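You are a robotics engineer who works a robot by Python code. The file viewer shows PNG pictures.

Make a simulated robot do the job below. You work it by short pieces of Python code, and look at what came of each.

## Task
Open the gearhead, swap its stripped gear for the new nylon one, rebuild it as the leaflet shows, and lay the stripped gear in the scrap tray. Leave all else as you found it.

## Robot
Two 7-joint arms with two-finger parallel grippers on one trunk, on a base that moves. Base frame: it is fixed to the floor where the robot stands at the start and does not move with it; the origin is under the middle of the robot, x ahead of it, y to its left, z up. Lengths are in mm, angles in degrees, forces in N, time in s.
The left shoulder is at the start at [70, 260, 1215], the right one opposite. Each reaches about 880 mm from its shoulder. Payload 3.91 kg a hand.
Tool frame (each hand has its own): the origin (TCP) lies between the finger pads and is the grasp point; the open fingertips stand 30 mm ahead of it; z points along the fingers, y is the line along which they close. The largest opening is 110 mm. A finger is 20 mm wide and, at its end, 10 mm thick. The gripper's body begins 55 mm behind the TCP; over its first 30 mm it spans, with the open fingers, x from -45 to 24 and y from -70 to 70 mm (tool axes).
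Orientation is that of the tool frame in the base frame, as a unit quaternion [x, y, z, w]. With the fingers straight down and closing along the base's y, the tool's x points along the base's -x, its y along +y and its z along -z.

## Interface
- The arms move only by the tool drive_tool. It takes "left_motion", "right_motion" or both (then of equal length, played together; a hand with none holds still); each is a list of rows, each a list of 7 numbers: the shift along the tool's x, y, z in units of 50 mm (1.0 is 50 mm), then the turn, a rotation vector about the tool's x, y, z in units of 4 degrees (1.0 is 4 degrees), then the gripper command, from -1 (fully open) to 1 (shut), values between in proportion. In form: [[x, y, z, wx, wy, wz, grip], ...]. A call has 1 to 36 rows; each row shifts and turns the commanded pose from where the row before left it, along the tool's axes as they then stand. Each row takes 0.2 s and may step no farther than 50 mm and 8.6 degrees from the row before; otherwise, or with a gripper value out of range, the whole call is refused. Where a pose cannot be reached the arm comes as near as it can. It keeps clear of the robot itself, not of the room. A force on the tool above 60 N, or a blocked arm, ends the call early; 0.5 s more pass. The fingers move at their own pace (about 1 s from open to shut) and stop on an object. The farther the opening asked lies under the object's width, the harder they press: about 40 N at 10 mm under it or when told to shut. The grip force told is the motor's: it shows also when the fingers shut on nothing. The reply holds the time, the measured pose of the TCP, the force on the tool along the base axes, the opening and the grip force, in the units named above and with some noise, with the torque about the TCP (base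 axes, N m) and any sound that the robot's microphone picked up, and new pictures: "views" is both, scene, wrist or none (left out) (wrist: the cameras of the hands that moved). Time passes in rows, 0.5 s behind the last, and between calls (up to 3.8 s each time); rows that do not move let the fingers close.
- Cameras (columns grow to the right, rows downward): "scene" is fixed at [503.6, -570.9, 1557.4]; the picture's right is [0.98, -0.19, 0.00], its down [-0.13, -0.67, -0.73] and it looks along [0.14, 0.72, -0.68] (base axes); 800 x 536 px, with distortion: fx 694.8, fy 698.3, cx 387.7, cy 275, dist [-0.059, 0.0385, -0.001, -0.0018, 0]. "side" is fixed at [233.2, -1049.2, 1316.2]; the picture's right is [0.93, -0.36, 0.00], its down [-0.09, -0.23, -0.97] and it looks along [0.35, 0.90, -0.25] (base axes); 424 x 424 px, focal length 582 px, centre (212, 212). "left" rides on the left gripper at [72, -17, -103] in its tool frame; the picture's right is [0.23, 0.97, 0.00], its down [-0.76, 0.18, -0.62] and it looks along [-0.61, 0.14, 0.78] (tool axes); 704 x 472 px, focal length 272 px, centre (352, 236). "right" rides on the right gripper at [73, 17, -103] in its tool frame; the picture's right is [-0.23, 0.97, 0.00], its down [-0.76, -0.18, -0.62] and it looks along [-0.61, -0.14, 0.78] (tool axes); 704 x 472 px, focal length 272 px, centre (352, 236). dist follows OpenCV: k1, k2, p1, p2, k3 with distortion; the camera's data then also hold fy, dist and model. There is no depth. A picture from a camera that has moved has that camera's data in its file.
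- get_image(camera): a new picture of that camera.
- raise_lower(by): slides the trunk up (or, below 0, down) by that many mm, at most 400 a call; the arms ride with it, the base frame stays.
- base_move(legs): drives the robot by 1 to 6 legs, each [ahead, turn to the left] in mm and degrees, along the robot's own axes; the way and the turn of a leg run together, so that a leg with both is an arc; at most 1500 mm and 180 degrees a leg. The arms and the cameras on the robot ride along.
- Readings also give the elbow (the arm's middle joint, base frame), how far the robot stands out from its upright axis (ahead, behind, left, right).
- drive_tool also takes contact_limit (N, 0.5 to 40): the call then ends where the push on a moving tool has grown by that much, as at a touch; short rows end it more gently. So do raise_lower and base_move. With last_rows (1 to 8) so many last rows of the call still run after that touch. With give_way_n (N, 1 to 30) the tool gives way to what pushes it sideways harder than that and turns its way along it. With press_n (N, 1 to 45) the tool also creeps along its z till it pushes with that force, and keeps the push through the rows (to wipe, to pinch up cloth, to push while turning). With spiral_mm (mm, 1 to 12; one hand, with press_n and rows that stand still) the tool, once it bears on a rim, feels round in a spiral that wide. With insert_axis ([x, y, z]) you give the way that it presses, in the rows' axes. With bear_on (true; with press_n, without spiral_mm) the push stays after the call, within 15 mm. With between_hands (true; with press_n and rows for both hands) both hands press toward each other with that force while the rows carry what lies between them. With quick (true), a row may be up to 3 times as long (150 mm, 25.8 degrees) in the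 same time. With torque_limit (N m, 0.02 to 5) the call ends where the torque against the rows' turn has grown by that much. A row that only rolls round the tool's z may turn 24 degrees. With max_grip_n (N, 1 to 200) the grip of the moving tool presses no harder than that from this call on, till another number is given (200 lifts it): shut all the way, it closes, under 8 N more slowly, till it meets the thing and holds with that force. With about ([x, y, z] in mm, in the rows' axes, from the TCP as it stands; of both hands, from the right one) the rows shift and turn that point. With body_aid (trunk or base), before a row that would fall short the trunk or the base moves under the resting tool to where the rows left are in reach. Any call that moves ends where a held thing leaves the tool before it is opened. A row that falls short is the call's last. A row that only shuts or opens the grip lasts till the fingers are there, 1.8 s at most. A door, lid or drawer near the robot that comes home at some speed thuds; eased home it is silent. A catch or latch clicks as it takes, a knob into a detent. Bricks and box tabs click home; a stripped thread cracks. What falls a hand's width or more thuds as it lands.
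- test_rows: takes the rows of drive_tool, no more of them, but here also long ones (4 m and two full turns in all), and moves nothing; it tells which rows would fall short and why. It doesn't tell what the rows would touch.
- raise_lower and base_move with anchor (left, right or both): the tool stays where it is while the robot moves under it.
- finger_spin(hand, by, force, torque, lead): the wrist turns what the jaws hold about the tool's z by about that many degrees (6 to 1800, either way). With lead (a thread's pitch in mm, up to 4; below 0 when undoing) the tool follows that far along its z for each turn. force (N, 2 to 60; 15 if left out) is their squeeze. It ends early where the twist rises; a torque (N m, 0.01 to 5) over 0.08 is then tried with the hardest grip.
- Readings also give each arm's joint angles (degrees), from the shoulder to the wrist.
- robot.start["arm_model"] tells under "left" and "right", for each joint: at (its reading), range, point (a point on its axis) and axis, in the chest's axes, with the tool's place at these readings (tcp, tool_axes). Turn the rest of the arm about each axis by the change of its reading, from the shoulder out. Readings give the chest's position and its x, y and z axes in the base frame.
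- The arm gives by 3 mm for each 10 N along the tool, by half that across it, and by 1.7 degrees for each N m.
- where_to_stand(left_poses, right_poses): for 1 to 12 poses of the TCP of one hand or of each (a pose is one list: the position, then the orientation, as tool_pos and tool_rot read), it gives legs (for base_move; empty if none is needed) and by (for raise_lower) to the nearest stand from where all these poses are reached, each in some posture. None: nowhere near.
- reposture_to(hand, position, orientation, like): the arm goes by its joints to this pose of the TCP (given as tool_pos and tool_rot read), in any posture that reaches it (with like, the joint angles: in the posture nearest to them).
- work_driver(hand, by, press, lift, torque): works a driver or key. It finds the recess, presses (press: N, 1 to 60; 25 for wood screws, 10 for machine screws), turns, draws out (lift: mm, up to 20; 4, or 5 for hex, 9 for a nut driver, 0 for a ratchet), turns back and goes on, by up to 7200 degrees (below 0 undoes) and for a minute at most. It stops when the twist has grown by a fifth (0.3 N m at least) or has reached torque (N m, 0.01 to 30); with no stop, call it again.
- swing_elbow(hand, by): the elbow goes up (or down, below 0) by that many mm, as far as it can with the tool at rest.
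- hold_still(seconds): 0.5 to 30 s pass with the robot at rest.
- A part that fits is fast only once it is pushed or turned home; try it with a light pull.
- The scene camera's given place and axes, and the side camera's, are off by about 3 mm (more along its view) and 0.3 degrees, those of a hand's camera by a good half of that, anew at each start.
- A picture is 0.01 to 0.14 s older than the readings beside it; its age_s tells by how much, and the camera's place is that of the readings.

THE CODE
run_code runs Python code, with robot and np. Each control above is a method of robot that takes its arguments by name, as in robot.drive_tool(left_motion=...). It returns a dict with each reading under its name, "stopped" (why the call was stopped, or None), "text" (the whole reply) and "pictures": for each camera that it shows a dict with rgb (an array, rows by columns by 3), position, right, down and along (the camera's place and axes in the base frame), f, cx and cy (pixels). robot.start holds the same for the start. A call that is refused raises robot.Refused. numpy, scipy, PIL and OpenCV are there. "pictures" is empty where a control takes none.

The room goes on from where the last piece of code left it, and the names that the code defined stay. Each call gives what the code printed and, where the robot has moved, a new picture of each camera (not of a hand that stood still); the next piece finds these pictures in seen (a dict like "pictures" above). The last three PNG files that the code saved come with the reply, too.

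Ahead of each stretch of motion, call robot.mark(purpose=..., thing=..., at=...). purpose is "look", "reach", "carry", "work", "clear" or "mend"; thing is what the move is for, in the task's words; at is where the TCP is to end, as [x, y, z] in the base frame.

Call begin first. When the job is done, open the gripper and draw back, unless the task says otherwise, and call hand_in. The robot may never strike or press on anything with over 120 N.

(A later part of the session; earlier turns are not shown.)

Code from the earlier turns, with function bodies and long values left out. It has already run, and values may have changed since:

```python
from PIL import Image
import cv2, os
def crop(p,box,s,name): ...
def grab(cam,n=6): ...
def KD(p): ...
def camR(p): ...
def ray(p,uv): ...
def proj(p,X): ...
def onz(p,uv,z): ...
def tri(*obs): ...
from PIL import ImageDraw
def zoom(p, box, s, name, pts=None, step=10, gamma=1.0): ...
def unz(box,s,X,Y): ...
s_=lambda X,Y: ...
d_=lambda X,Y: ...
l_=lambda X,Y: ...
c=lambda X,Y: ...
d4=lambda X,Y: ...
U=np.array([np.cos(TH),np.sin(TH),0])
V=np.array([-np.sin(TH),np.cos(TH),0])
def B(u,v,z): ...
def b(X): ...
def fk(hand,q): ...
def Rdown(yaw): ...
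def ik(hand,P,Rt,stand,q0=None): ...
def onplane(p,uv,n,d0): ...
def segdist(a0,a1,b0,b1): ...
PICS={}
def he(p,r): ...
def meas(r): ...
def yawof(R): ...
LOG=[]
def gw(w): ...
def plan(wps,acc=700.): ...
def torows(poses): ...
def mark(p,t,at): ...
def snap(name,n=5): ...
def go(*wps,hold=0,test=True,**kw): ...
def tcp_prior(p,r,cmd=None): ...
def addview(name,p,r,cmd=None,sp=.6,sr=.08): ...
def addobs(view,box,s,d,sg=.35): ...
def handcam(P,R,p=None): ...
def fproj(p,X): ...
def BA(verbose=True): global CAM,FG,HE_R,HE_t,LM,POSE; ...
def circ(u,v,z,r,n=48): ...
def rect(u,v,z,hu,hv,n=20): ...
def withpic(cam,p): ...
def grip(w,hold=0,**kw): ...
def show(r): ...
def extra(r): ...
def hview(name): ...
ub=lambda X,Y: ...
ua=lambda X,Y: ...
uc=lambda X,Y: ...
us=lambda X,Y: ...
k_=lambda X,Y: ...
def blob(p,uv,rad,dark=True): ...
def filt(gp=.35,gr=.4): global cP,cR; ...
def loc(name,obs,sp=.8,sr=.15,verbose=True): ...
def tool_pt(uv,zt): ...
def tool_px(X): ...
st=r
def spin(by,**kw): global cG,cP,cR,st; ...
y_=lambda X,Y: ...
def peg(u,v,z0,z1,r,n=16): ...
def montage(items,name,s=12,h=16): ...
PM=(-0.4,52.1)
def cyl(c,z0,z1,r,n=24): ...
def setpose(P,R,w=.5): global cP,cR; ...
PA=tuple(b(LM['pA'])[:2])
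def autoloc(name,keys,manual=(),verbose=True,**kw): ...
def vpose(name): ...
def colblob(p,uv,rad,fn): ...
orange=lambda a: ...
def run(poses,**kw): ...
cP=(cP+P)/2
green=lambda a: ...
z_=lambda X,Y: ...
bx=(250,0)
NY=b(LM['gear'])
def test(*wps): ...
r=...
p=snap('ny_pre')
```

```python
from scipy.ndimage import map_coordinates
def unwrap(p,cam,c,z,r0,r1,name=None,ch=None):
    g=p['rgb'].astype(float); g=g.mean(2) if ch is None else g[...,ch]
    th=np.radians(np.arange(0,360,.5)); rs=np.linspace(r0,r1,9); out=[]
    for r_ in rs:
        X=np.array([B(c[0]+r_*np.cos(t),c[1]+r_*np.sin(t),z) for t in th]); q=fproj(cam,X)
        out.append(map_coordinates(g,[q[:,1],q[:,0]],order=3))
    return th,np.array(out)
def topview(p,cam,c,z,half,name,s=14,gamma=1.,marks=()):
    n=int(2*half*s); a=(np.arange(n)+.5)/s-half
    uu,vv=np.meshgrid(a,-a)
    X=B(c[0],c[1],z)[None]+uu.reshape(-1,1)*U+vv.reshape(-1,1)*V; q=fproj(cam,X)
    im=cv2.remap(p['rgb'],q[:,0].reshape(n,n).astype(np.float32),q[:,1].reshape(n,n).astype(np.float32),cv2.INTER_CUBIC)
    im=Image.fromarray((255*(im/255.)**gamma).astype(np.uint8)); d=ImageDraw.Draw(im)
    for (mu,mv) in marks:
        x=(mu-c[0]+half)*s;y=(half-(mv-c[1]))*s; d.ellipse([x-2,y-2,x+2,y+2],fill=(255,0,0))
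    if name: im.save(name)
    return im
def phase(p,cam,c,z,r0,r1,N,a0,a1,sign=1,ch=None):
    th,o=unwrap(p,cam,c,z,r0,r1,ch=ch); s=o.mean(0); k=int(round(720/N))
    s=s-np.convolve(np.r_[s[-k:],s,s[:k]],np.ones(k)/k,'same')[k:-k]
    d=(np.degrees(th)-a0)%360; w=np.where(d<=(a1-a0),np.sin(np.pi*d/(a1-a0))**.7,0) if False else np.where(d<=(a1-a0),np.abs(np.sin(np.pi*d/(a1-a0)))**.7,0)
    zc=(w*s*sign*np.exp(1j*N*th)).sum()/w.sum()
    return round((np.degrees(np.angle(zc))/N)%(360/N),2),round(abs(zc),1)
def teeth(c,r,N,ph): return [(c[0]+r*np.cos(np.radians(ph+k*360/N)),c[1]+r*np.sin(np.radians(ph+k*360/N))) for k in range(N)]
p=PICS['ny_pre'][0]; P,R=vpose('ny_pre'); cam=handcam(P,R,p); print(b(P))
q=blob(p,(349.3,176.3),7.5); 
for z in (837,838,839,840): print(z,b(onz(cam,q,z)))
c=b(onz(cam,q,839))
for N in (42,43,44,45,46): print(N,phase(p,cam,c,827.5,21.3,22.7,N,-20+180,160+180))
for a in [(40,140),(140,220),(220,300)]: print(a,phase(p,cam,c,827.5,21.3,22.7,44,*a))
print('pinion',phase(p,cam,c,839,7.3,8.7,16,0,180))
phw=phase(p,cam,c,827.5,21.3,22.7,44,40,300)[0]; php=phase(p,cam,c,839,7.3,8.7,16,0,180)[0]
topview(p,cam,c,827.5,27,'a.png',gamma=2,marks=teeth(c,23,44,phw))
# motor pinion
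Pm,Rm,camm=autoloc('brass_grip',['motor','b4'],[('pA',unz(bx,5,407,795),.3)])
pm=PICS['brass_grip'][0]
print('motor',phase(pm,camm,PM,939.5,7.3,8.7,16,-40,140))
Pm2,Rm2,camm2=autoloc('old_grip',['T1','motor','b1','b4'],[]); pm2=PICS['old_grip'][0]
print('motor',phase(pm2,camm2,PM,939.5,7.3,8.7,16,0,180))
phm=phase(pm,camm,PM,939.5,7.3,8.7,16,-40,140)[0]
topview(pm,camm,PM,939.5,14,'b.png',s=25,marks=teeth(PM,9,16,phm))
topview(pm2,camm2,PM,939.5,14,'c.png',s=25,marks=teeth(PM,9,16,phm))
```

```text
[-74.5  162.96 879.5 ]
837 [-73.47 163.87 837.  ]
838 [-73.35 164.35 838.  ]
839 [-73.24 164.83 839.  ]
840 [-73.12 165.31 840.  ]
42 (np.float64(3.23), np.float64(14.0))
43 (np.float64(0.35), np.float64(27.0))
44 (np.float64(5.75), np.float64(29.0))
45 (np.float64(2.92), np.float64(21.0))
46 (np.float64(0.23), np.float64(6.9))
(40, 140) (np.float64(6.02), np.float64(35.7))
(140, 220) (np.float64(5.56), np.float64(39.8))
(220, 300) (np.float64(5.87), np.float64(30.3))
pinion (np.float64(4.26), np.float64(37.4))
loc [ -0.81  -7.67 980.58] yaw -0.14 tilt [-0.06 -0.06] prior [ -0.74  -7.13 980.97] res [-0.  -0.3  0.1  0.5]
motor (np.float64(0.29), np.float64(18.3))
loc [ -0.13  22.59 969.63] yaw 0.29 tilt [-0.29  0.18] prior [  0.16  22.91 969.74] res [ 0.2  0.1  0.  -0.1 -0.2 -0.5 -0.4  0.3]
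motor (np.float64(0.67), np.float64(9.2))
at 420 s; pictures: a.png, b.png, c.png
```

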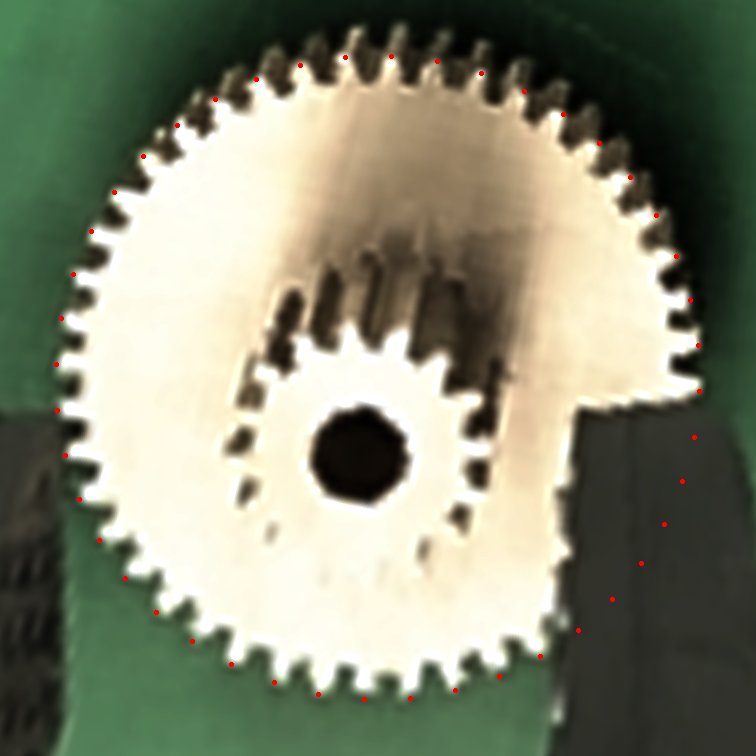

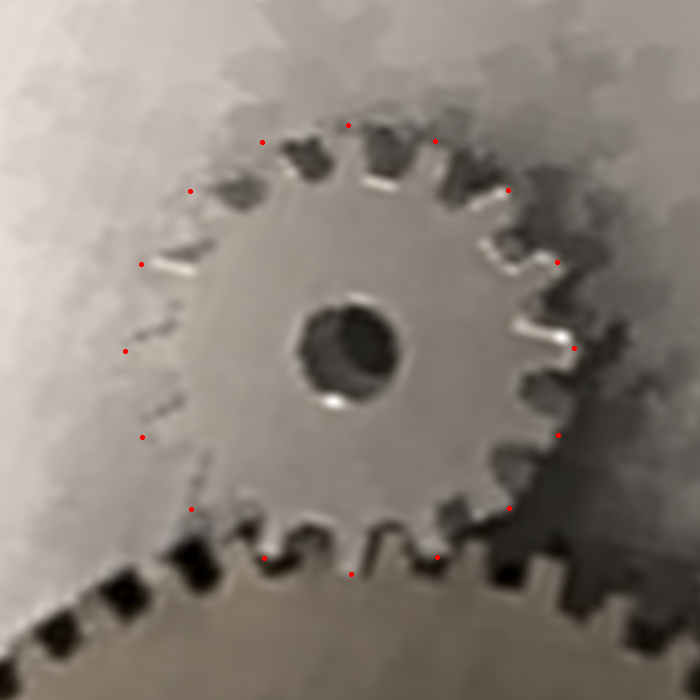

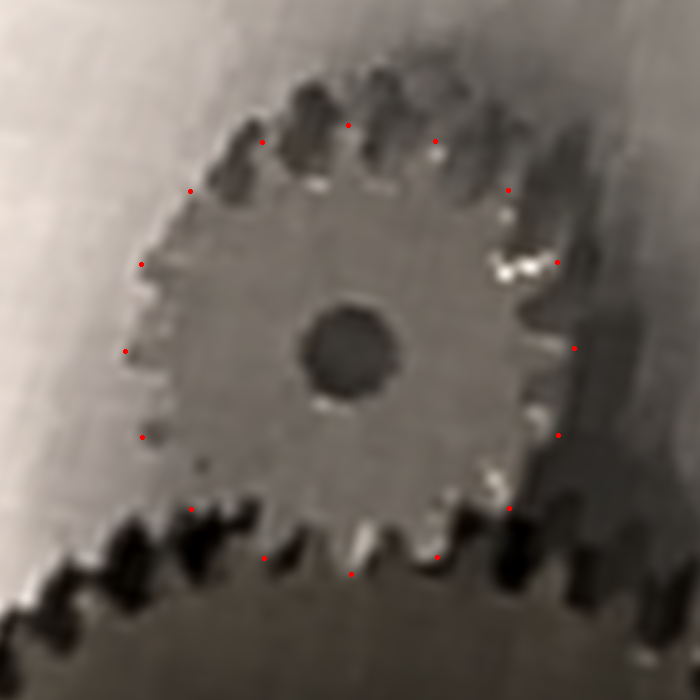

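```python
print(Rdown(-7)[:,1]@U,Rdown(-7)[:,1]@V)
r=go(dict(p=(-73.2,164.9,869),yaw=-7,v=60),dict(p=(-73.2,164.9,860.7),yaw=-7,v=25),contact_limit=4)
p=snap('ny_low')
q=blob(p,(347.5,199),8.5); print(q,'brass ref',blob(PICS['brass_rel'][0],(347.5,199),8.5),blob(PICS['brass_tab'][0],(347.5,199),8.5))
print(tool_pt(q,b(vpose('ny_low')[0])[2]-839.3), tool_pt(blob(PICS['brass_tab'][0],(347.5,199),8.5),21.4))
zoom(p,(280,120,420,250),7,'a.png',gamma=2)
```

```text
0.9925461516413219 -0.12186934340514753
t=420.9 stop=None uvz [-73.05 164.47 859.9 ] yaw -6.8 tilt [0. 0.] F [ 0.35  0.08 -0.7 ] M [-0.01  0.   -0.02] w 29.8 g 0.2 q [  69.    0. -116.   88.  -63.  -20.  -61.]
   rows 4 meas-cmd [ 0.15 -0.43 -0.8 ] rot [0.   0.   0.24] cmd [-73.2 164.9 860.7]
[348.95 196.9 ] brass ref [347.76 198.88] [347.49 198.78]
[ 0.21  0.65 20.7 ] [-1.13 -0.47 21.4 ]
at 421 s; pictures: scene, right, side, a.png
```

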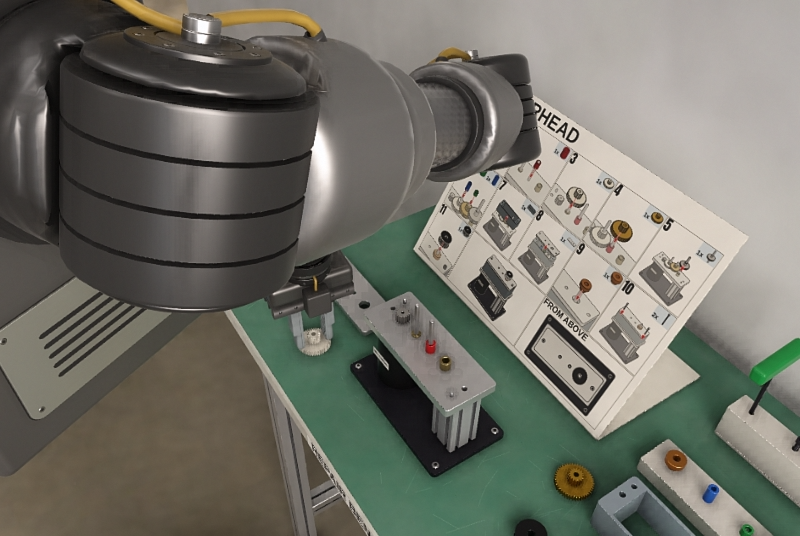

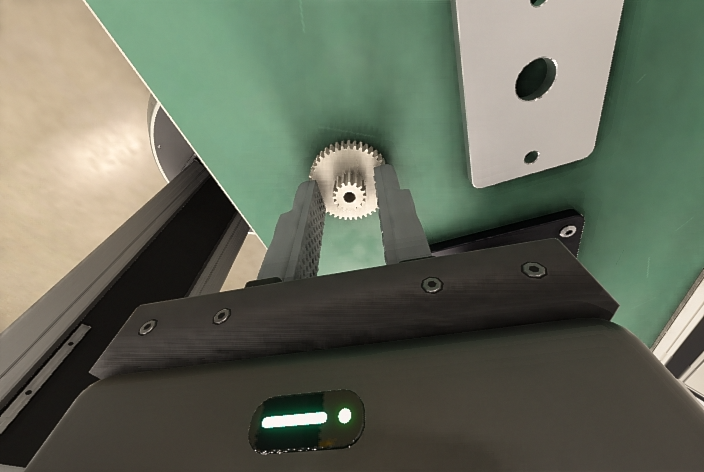

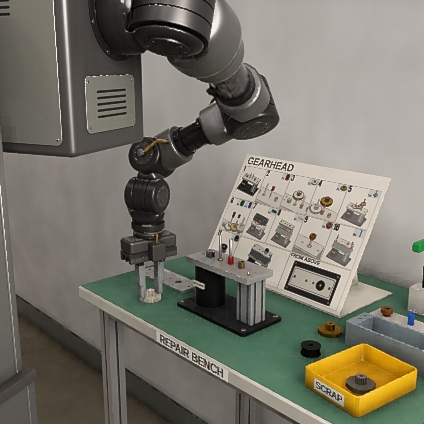

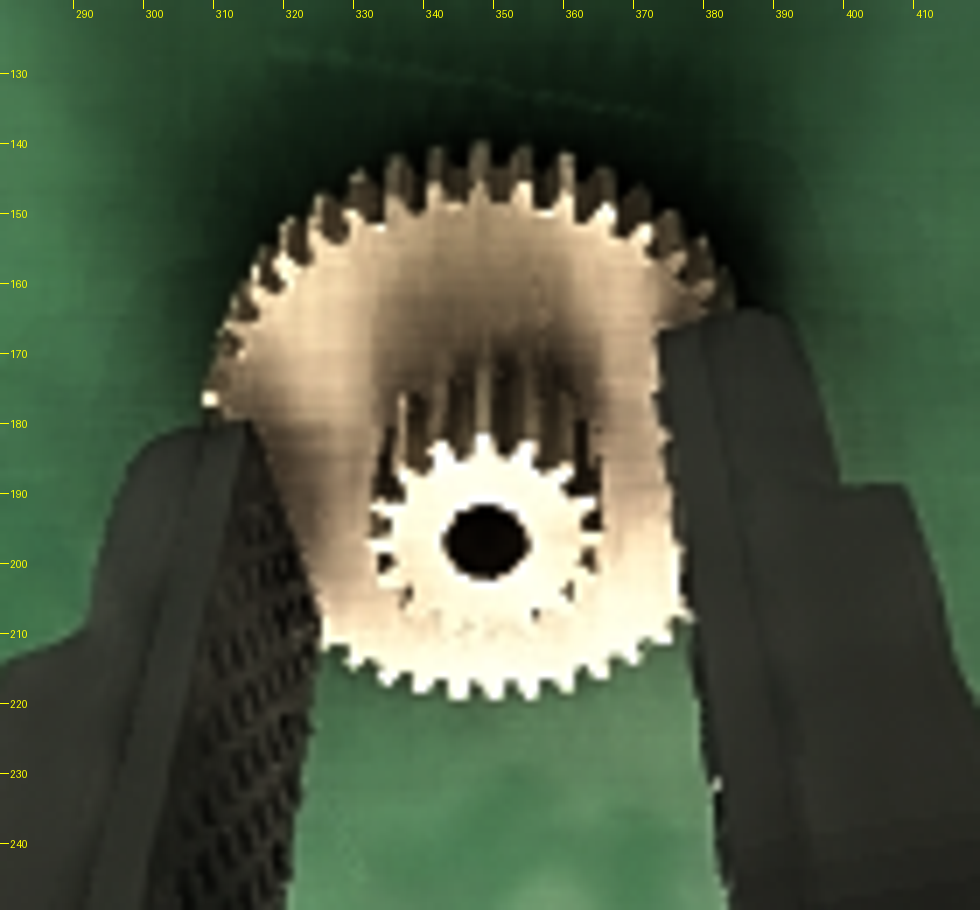

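```python
r=grip(0,max_grip_n=200)
p=snap('ny_grip')
def toolcam(p):
    # camera as if the TCP stood at bench (0,0,1000), yaw 0
    return handcam(B(0,0,1000),Rdown(0),p)
for nm in ['ny_low','ny_grip','old_tray','old_rel','brass_tab','brass_rel']:
    q=blob(PICS[nm][0],(348,198),8.5); print(nm,q,tool_pt(q,20))
zoom(p,(280,120,420,250),7,'a.png',gamma=2)
zoom(PICS['old_tray'][0],(280,120,420,250),7,'b.png',gamma=.8)
```

```text
t=421.4 stop=None uvz [-72.92 164.53 859.7 ] yaw -6.8 tilt [0. 0.] F [-0.12 -0.12 -0.03] M [ 0.02  0.   -0.01] w 13.5 g 40.2 q [  69.    0. -116.   88.  -63.  -20.  -61.]
   rows 1 meas-cmd [ 0.28 -0.37 -1.  ] rot [0.   0.   0.24] cmd [-73.2 164.9 860.7]
ny_low [348.95 196.9 ] [ 0.61  0.75 20.  ]
ny_grip [347.59 197.52] [ 0.41 -0.03 20.  ]
old_tray [347.26 199.86] [-0.93 -0.53 20.  ]
old_rel [347.43 199.99] [-1.02 -0.46 20.  ]
brass_tab [347.51 198.78] [-0.32 -0.25 20.  ]
brass_rel [347.76 198.88] [-0.41 -0.14 20.  ]
at 421 s; pictures: scene, right, side, a.png, b.png
```

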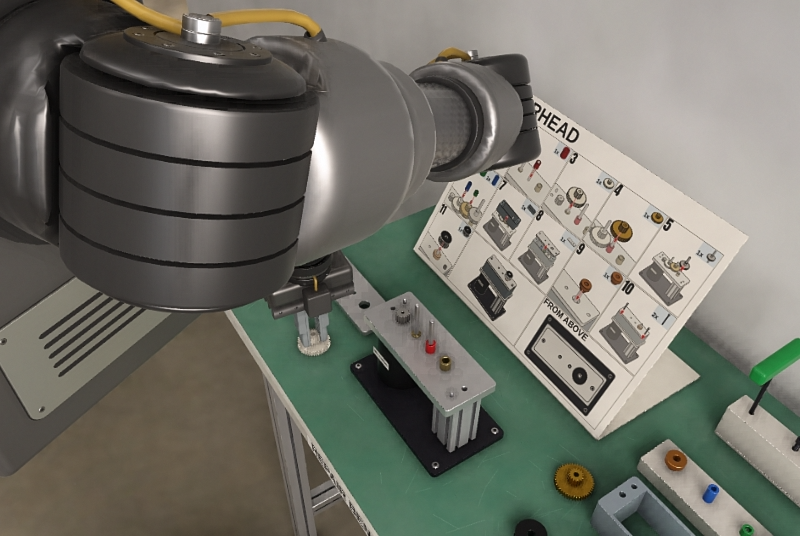

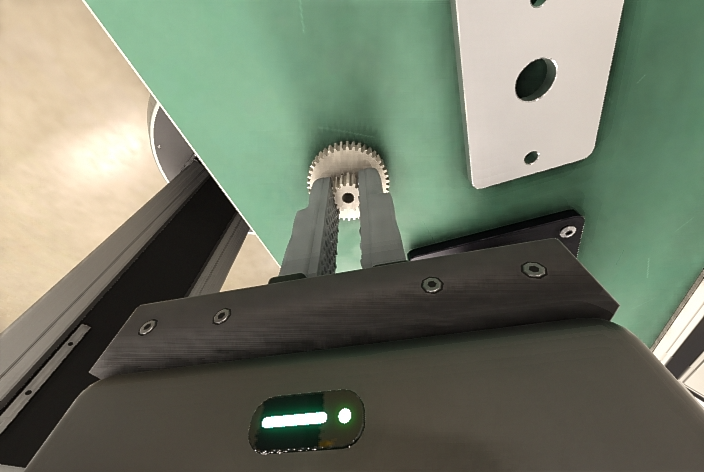

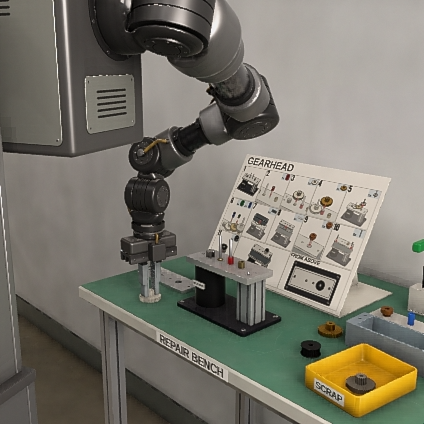

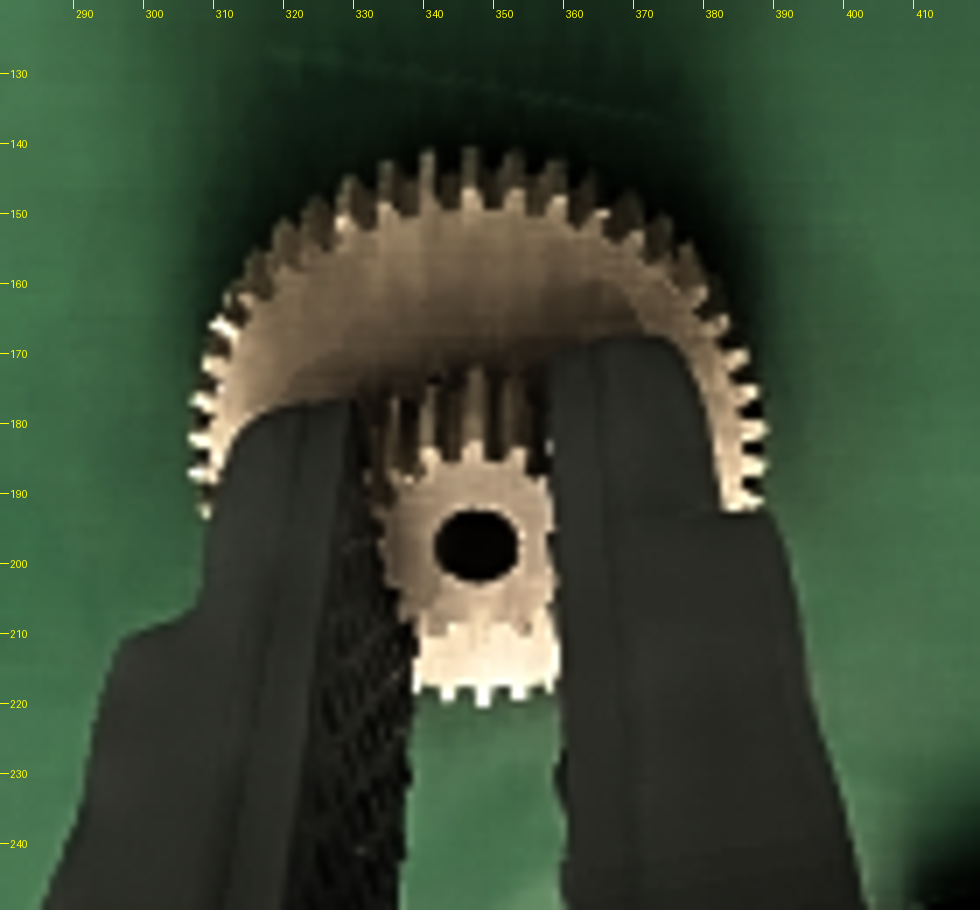

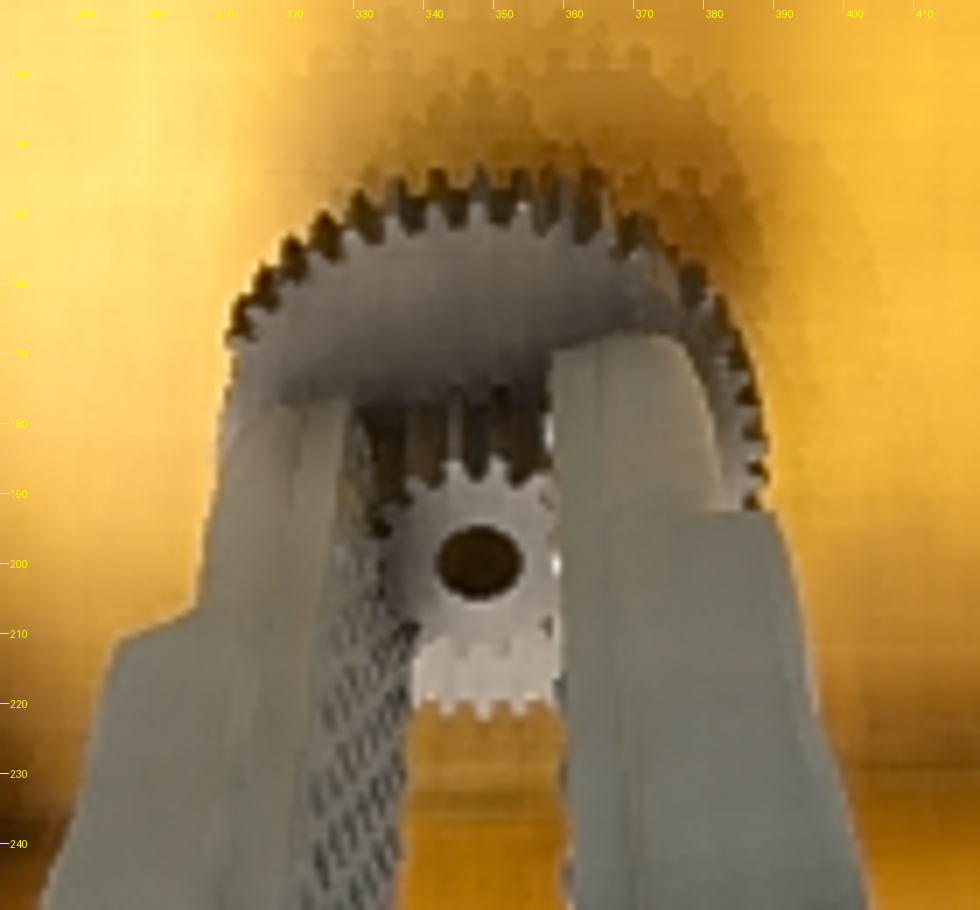

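```python
def inhand(nm,zt=19.8,dz=11.8):
    p=PICS[nm][0]; cam=toolcam(p); q=blob(p,(348,198),8.5); c=b(onz(cam,q,1000-zt))
    print(nm,'centre',c,'wheel',[phase(p,cam,c,1000-zt-dz,21.3,22.6,44,*a) for a in [(20,160),(20,70),(70,110),(110,165),(235,280)]],'pinion',phase(p,cam,c,1000-zt,7.3,8.7,16,45,135))
    return c,cam
c,cam=inhand('ny_grip'); ph=phase(PICS['ny_grip'][0],cam,c,1000-19.8-11.8,21.3,22.6,44,20,160)[0]
topview(PICS['ny_grip'][0],cam,c,1000-19.8-11.8,27,'a.png',gamma=1.5,marks=teeth(c,23,44,ph))
c2,cam2=inhand('old_tray',19.2); c3,cam3=inhand('brass_tab',19.9)
ph2=phase(PICS['old_tray'][0],cam2,c2,1000-19.2-11.8,21.3,22.6,44,20,160)[0]
topview(PICS['old_tray'][0],cam2,c2,1000-19.2-11.8,27,'b.png',gamma=.8,marks=teeth(c2,23,44,ph2))
```

```text
ny_grip centre [  0.     0.53 980.2 ] wheel [(np.float64(4.38), np.float64(22.6)), (np.float64(4.34), np.float64(19.6)), (np.float64(4.4), np.float64(24.3)), (np.float64(4.36), np.float64(29.5)), (np.float64(4.14), np.float64(29.3))] pinion (np.float64(10.58), np.float64(32.2))
old_tray centre [ -0.41  -0.46 980.8 ] wheel [(np.float64(2.66), np.float64(11.9)), (np.float64(2.71), np.float64(6.9)), (np.float64(2.55), np.float64(18.6)), (np.float64(3.36), np.float64(4.4)), (np.float64(4.62), np.float64(12.8))] pinion (np.float64(19.22), np.float64(19.7))
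brass_tab centre [ -0.23  -0.26 980.1 ] wheel [(np.float64(3.53), np.float64(20.3)), (np.float64(3.4), np.float64(5.3)), (np.float64(3.52), np.float64(17.1)), (np.float64(3.58), np.float64(40.1)), (np.float64(4.63), np.float64(40.4))] pinion (np.float64(21.64), np.float64(35.0))
at 421 s; pictures: a.png, b.png
```

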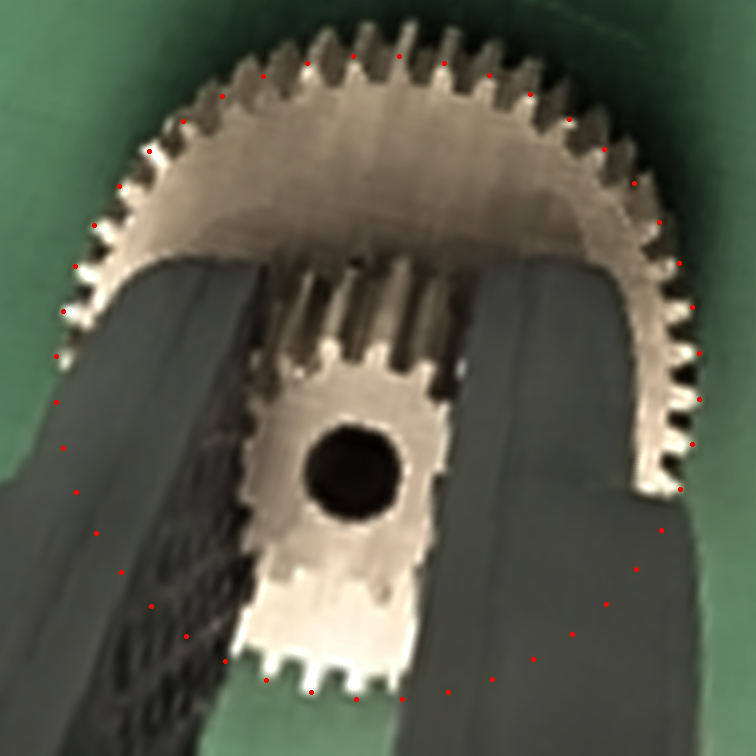

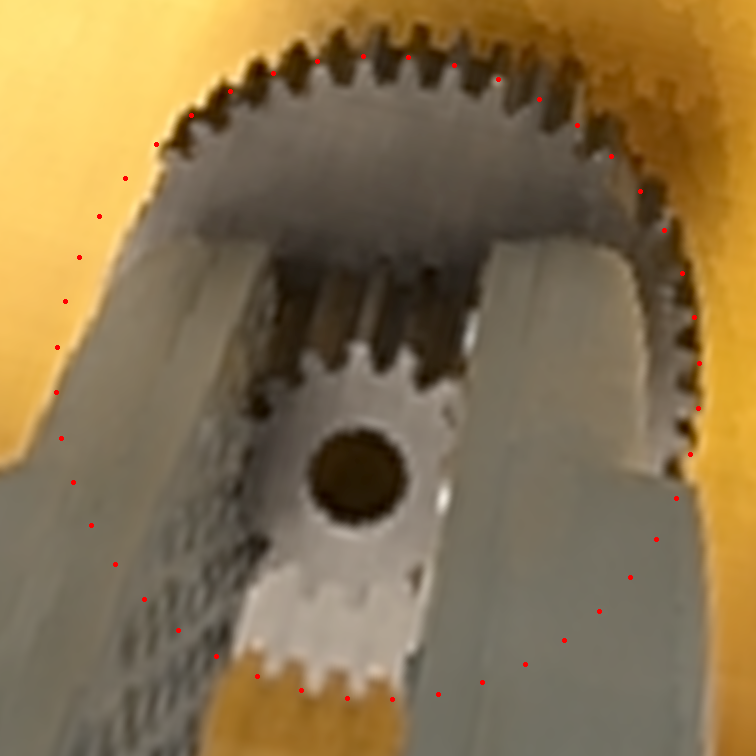

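```python
u0,v0,z0=b(cP)
NYT=np.array([PA[0],PA[1]-.5])
mark('carry','new nylon gear',(NYT[0],NYT[1],970))
r=go(dict(p=(u0,v0,z0+15),keep=True,v=80),dict(p=(u0,v0,965),r=45),dict(p=(-15,90,1045),yaw=-.3,r=40),dict(p=(NYT[0],NYT[1],1050),yaw=-.3,r=14,v=160),dict(p=(NYT[0],NYT[1],1034),yaw=-.3,v=80),dict(p=(NYT[0],NYT[1],1025),yaw=-.3,v=20),hold=1)
p=snap('ny_pin')
P,R,cam=autoloc('ny_pin',['T1','motor','b1','b4'],[])
zoom(p,(270,10,430,240),5,'a.png',pts=np.vstack([fproj(cam,LM[k]) for k in ['pA','pB','motor']]))
s=grab('side',3); zoom(s,(190,205,265,275),12,'b.png')
```

```text
t=424.5 stop=None uvz [  -2.43   20.48 1024.6 ] yaw -0.3 tilt [-0.03 -0.16] F [ 0.25  0.65 -0.1 ] M [-0.02  0.01 -0.01] w 13.5 g 40.6 q [  93.   26. -117.  125.  -67.  -11.  -60.]
   rows 14 meas-cmd [-2.01 -1.23 -0.4 ] rot [-0.16  0.03  0.03] cmd [  -0.41   21.71 1025.  ]
loc [  -1.95   20.45 1023.96] yaw -0.30 tilt [-0.02 -0.14] prior [  -2.49   20.35 1024.2 ] res [ 0.1 -0.1  0.1 -0.2  0.   0.1 -0.2  0.2]
at 425 s; pictures: scene, right, side, a.png, b.png
```

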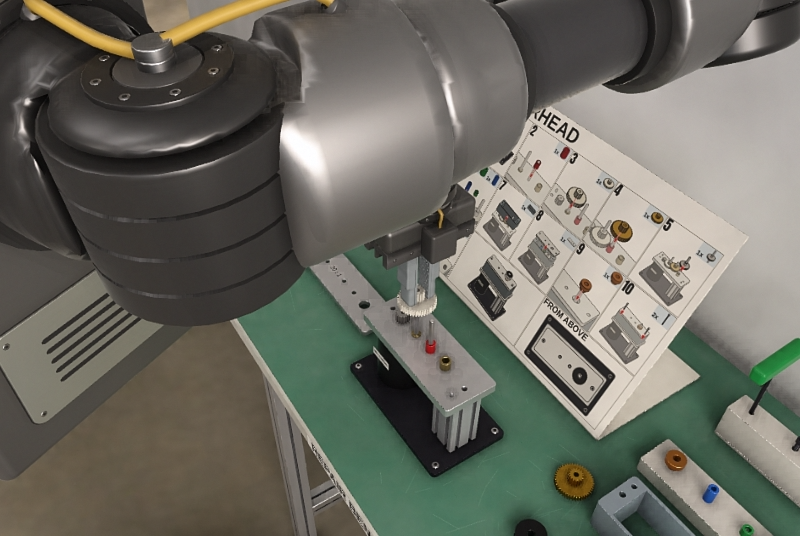

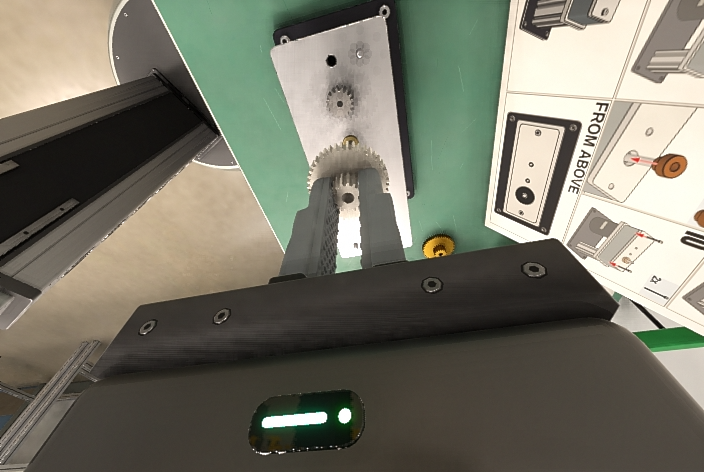

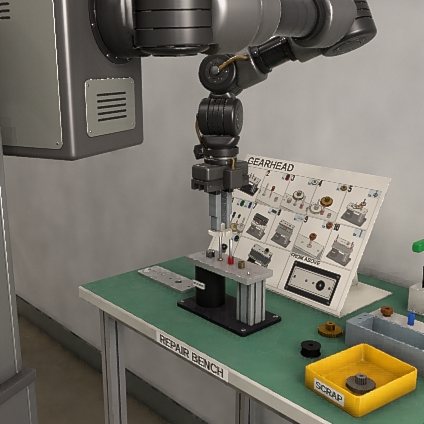

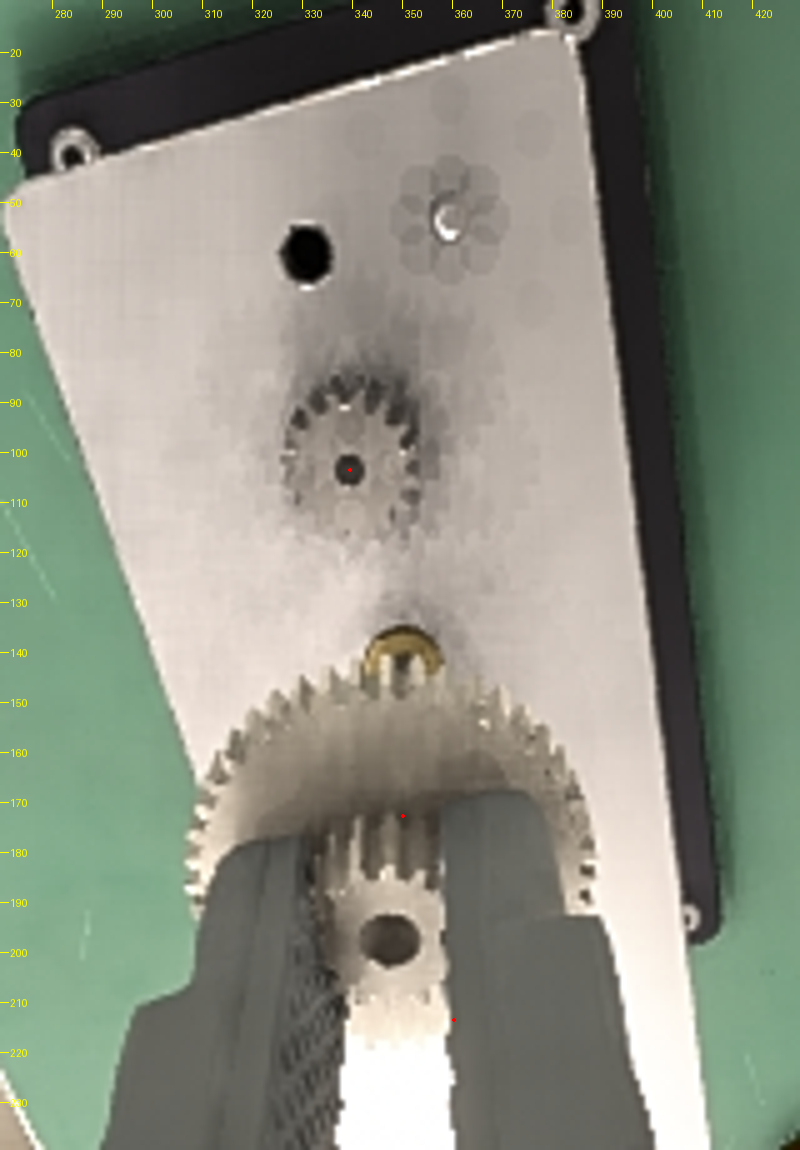

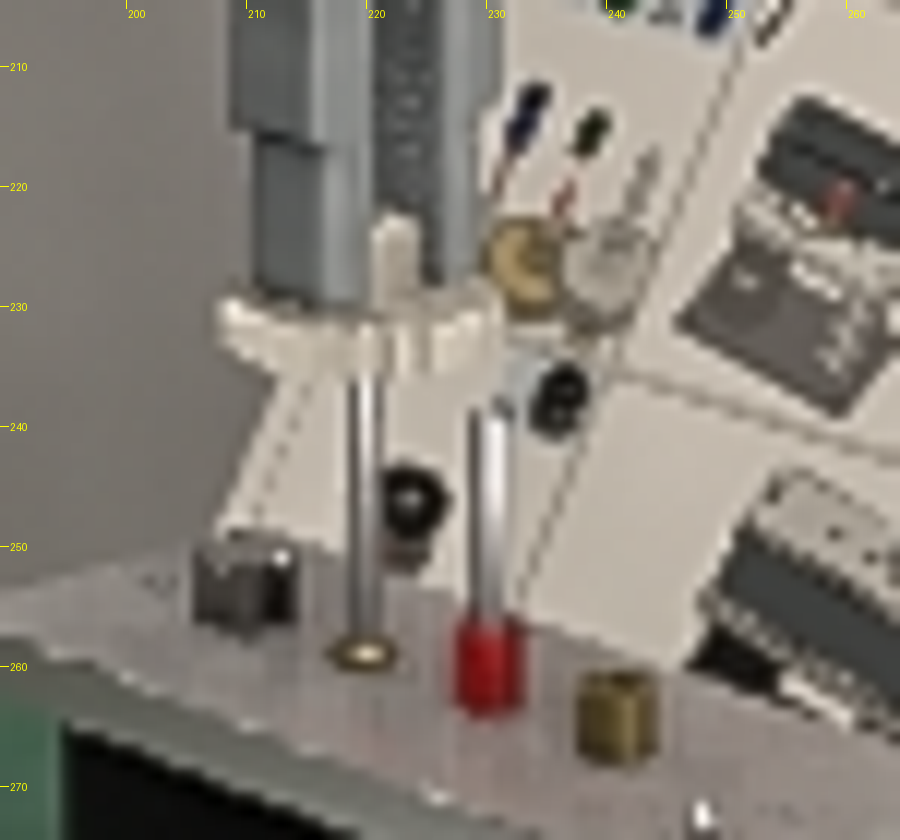

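```python
p=snap('ny_pin2'); print(b(p['position']),b(PICS['ny_pin'][0]['position']))
P,R,cam=autoloc('ny_pin2',['T1','motor','b1','b4'],[])
print('motor',phase(p,cam,PM,939.5,7.3,8.7,16,-40,140),phase(p,cam,PM,939.5,7.3,8.7,16,20,160))
topview(p,cam,PM,939.5,14,'a.png',s=25,marks=teeth(PM,9,16,0.3))
c,_=inhand('ny_pin2')
print([ (round(l[2]['time'],1) if 'time' in l[2] else None, np.round(l[2].get('chest_pos',[0,0,0]),1)) for l in LOG[-12:]]); print(st.keys())
```

```text
[  14.87   93.48 1126.4 ] [  14.87   93.48 1126.4 ]
loc [  -1.95   20.45 1023.96] yaw -0.30 tilt [-0.02 -0.14] prior [  -2.49   20.35 1024.2 ] res [ 0.1 -0.1  0.1 -0.2  0.   0.1 -0.2  0.2]
motor (np.float64(22.08), np.float64(17.4)) (np.float64(0.22), np.float64(15.7))
ny_pin2 centre [ -0.54   0.6  980.2 ] wheel [(np.float64(3.51), np.float64(6.6)), (np.float64(7.58), np.float64(1.6)), (np.float64(3.14), np.float64(7.8)), (np.float64(3.79), np.float64(18.2)), (np.float64(0.4), np.float64(3.8))] pinion (np.float64(7.06), np.float64(23.3))
[(None, array([0, 0, 0])), (None, array([0, 0, 0])), (None, array([0, 0, 0])), (None, array([0, 0, 0])), (None, array([0, 0, 0])), (None, array([0, 0, 0])), (None, array([0, 0, 0])), (None, array([0, 0, 0])), (None, array([0, 0, 0])), (None, array([0, 0, 0])), (None, array([0, 0, 0])), (None, array([0, 0, 0]))]
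dict_keys(['stopped', 'text', 'clock', 'left_tool_pos', 'left_tool_rot', 'left_force', 'left_moment', 'left_width', 'left_grip_force', 'left_joint angles', 'left_elbow', 'right_tool_pos', 'right_tool_rot', 'right_force', 'right_moment', 'right_width', 'right_grip_force', 'right_joint angles', 'right_elbow', "right joints allow a turn about the tool's z of", 'trunk travel left (down, up)', 'robot x, y, heading', 'stands out', 'chest position', 'chest axes', 'pictures'])
at 425 s; pictures: a.png
```

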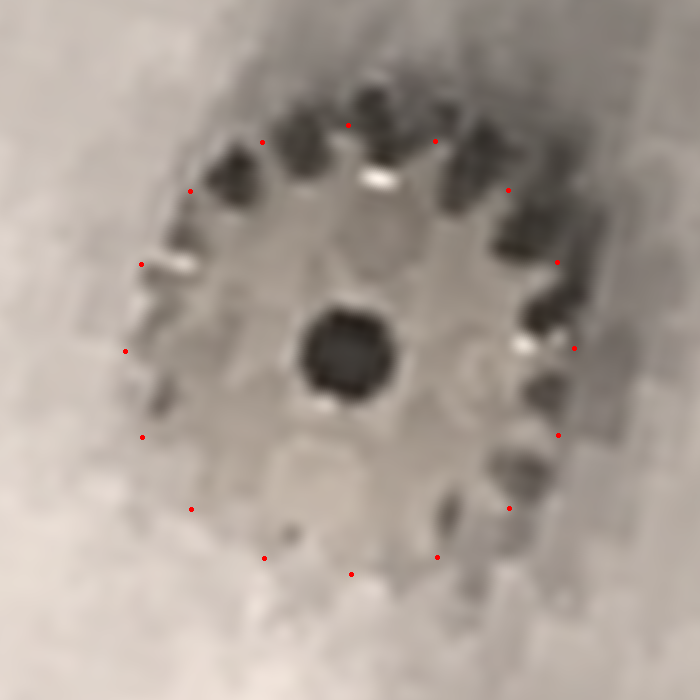

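```python
print([np.round(l[2]['chest position'][2],1) for l in LOG[-14:]])
st=robot.hold_still(seconds=0.6); show(st); print(st['chest position'])
p=snap('ny_pin2')
P,R,cam=autoloc('ny_pin2',['T1','motor','b1','b4'],[])
```

```text
[np.float64(1382.5), np.float64(1382.5), np.float64(1382.5), np.float64(1383.8), np.float64(1383.8), np.float64(1383.8), np.float64(1383.8), np.float64(1382.1), np.float64(1382.0), np.float64(1382.1), np.float64(1382.3), np.float64(1382.3), np.float64(1380.7), np.float64(1377.8)]
t=425.1 stop=None uvz [  -2.28   20.31 1024.8 ] yaw -0.3 tilt [ 0.06 -0.09] F [-0.35 -0.49 -0.52] M [0.   0.   0.02] w 13.5 g 40.3 q [  93.   26. -117.  125.  -67.  -11.  -60.]
[232.2, -168.3, 1377.8]
loc [  -1.92   20.37 1024.07] yaw -0.29 tilt [ 0.02 -0.14] prior [  -2.29   20.22 1024.33] res [ 0.1 -0.3  0.  -0.2  0.   0.5 -0.1  0.3]
at 425 s; pictures: scene, side
```

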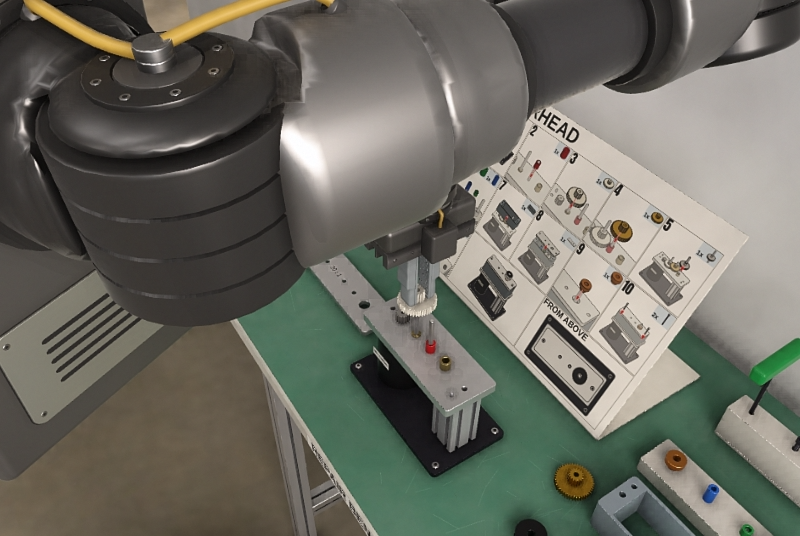

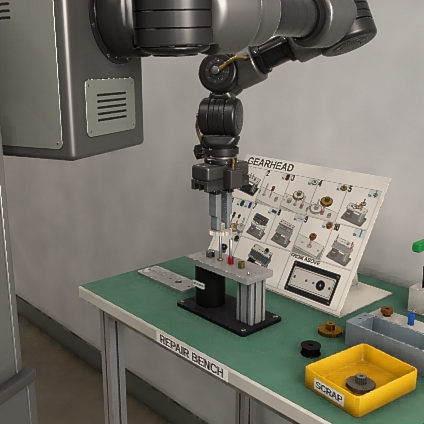

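```python
setpose(P,R)
r=go(dict(p=(NYT[0]-.2,NYT[1]-.1,1020.3),yaw=-.3,v=10),contact_limit=3)
p=snap('ny_pin3')
P,R,cam=autoloc('ny_pin3',['T1','motor','b1','b4'],[])
```

```text
t=426.1 stop=None uvz [  -0.77   22.52 1020.4 ] yaw -0.3 tilt [-0.03 -0.16] F [ 0.06 -0.13 -0.5 ] M [-0.01  0.01 -0.03] w 13.5 g 40.0 q [  93.   26. -117.  124.  -67.  -12.  -60.]
   rows 3 meas-cmd [-0.16  0.91  0.1 ] rot [-0.16  0.03  0.03] cmd [  -0.61   21.61 1020.3 ]
loc [  -0.25   22.18 1020.14] yaw -0.36 tilt [-0.03 -0.16] prior [  -0.77   22.57 1020.14] res [ 0.3 -0.1  0.   0.2 -0.3 -0.4 -0.1  0.5]
at 426 s; pictures: scene, right, side
```

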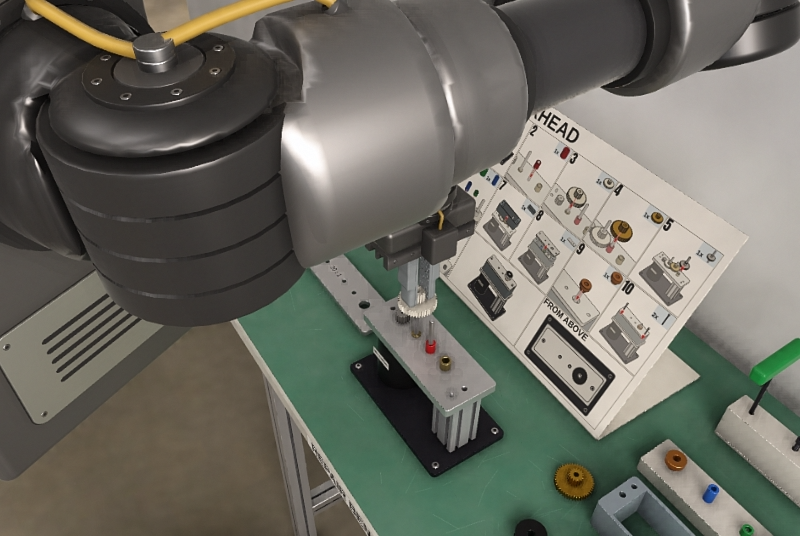

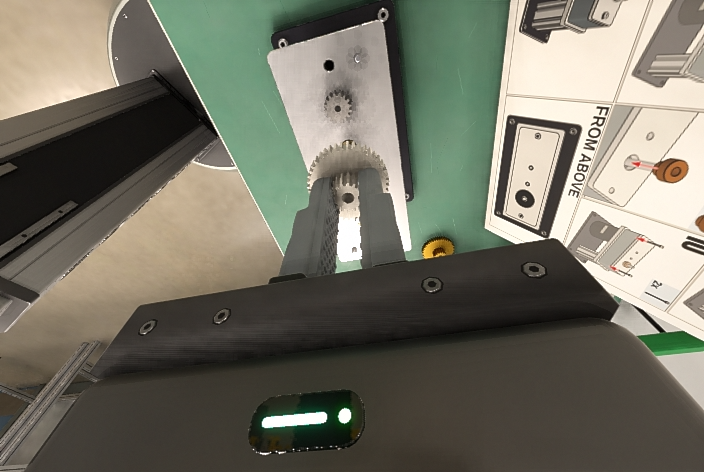

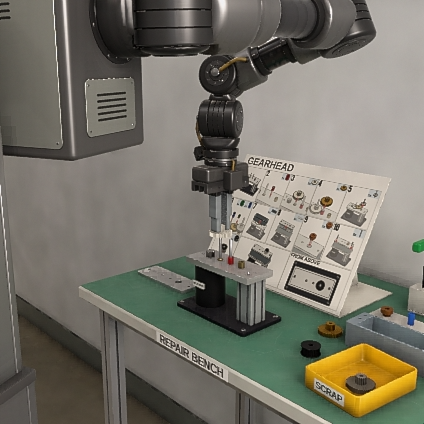

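```python
setpose(P,R)
r=go(dict(p=(-.35,21.95,1016),yaw=-.3,v=12),dict(p=(-.35,21.9,1008),yaw=-.3,v=15),dict(p=(-.35,21.9,982),yaw=-.3,v=25),dict(p=(-.35,21.9,966),yaw=-.3,v=14),contact_limit=4)
p=snap('ny_set')
P,R,cam=autoloc('ny_set',['T1','motor','b1','b4'],[])
zoom(p,(270,60,430,250),6,'a.png',pts=np.vstack([fproj(cam,LM[k]) for k in ['pA','pB','motor']]))
s=grab('side',3); zoom(s,(190,205,265,275),12,'b.png')
```

```text
t=428.6 stop=stopped in row 10 (right hand): the force on the tool changed by as much as was asked; the commanded pose now lies on the row's line, as far along as the tool got uvz [  0.7   22.16 992.1 ] yaw -0.3 tilt [0.31 0.35] F [-0.02 -0.32 -1.1 ] M [0.01 0.01 0.01] w 13.5 g 39.9 q [  89.   26. -118.  121.  -66.  -15.  -63.]
   rows 16 meas-cmd [ 1.05  0.26 26.1 ] rot [ 0.35 -0.31  0.03] cmd [ -0.35  21.9  992.1 ]
   TEXT ["stopped in row 10 (right hand): the force on the tool changed by as much as was asked; the commanded pose now lies on the row's line, as far along as the tool got"]
loc [ -0.33  21.52 992.62] yaw -0.32 tilt [0.22 0.27] prior [  0.21  22.29 992.49] res [ 0.   0.   0.   0.1 -0.3 -0.3 -0.   0.5]
at 429 s; pictures: scene, right, side, a.png, b.png
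```

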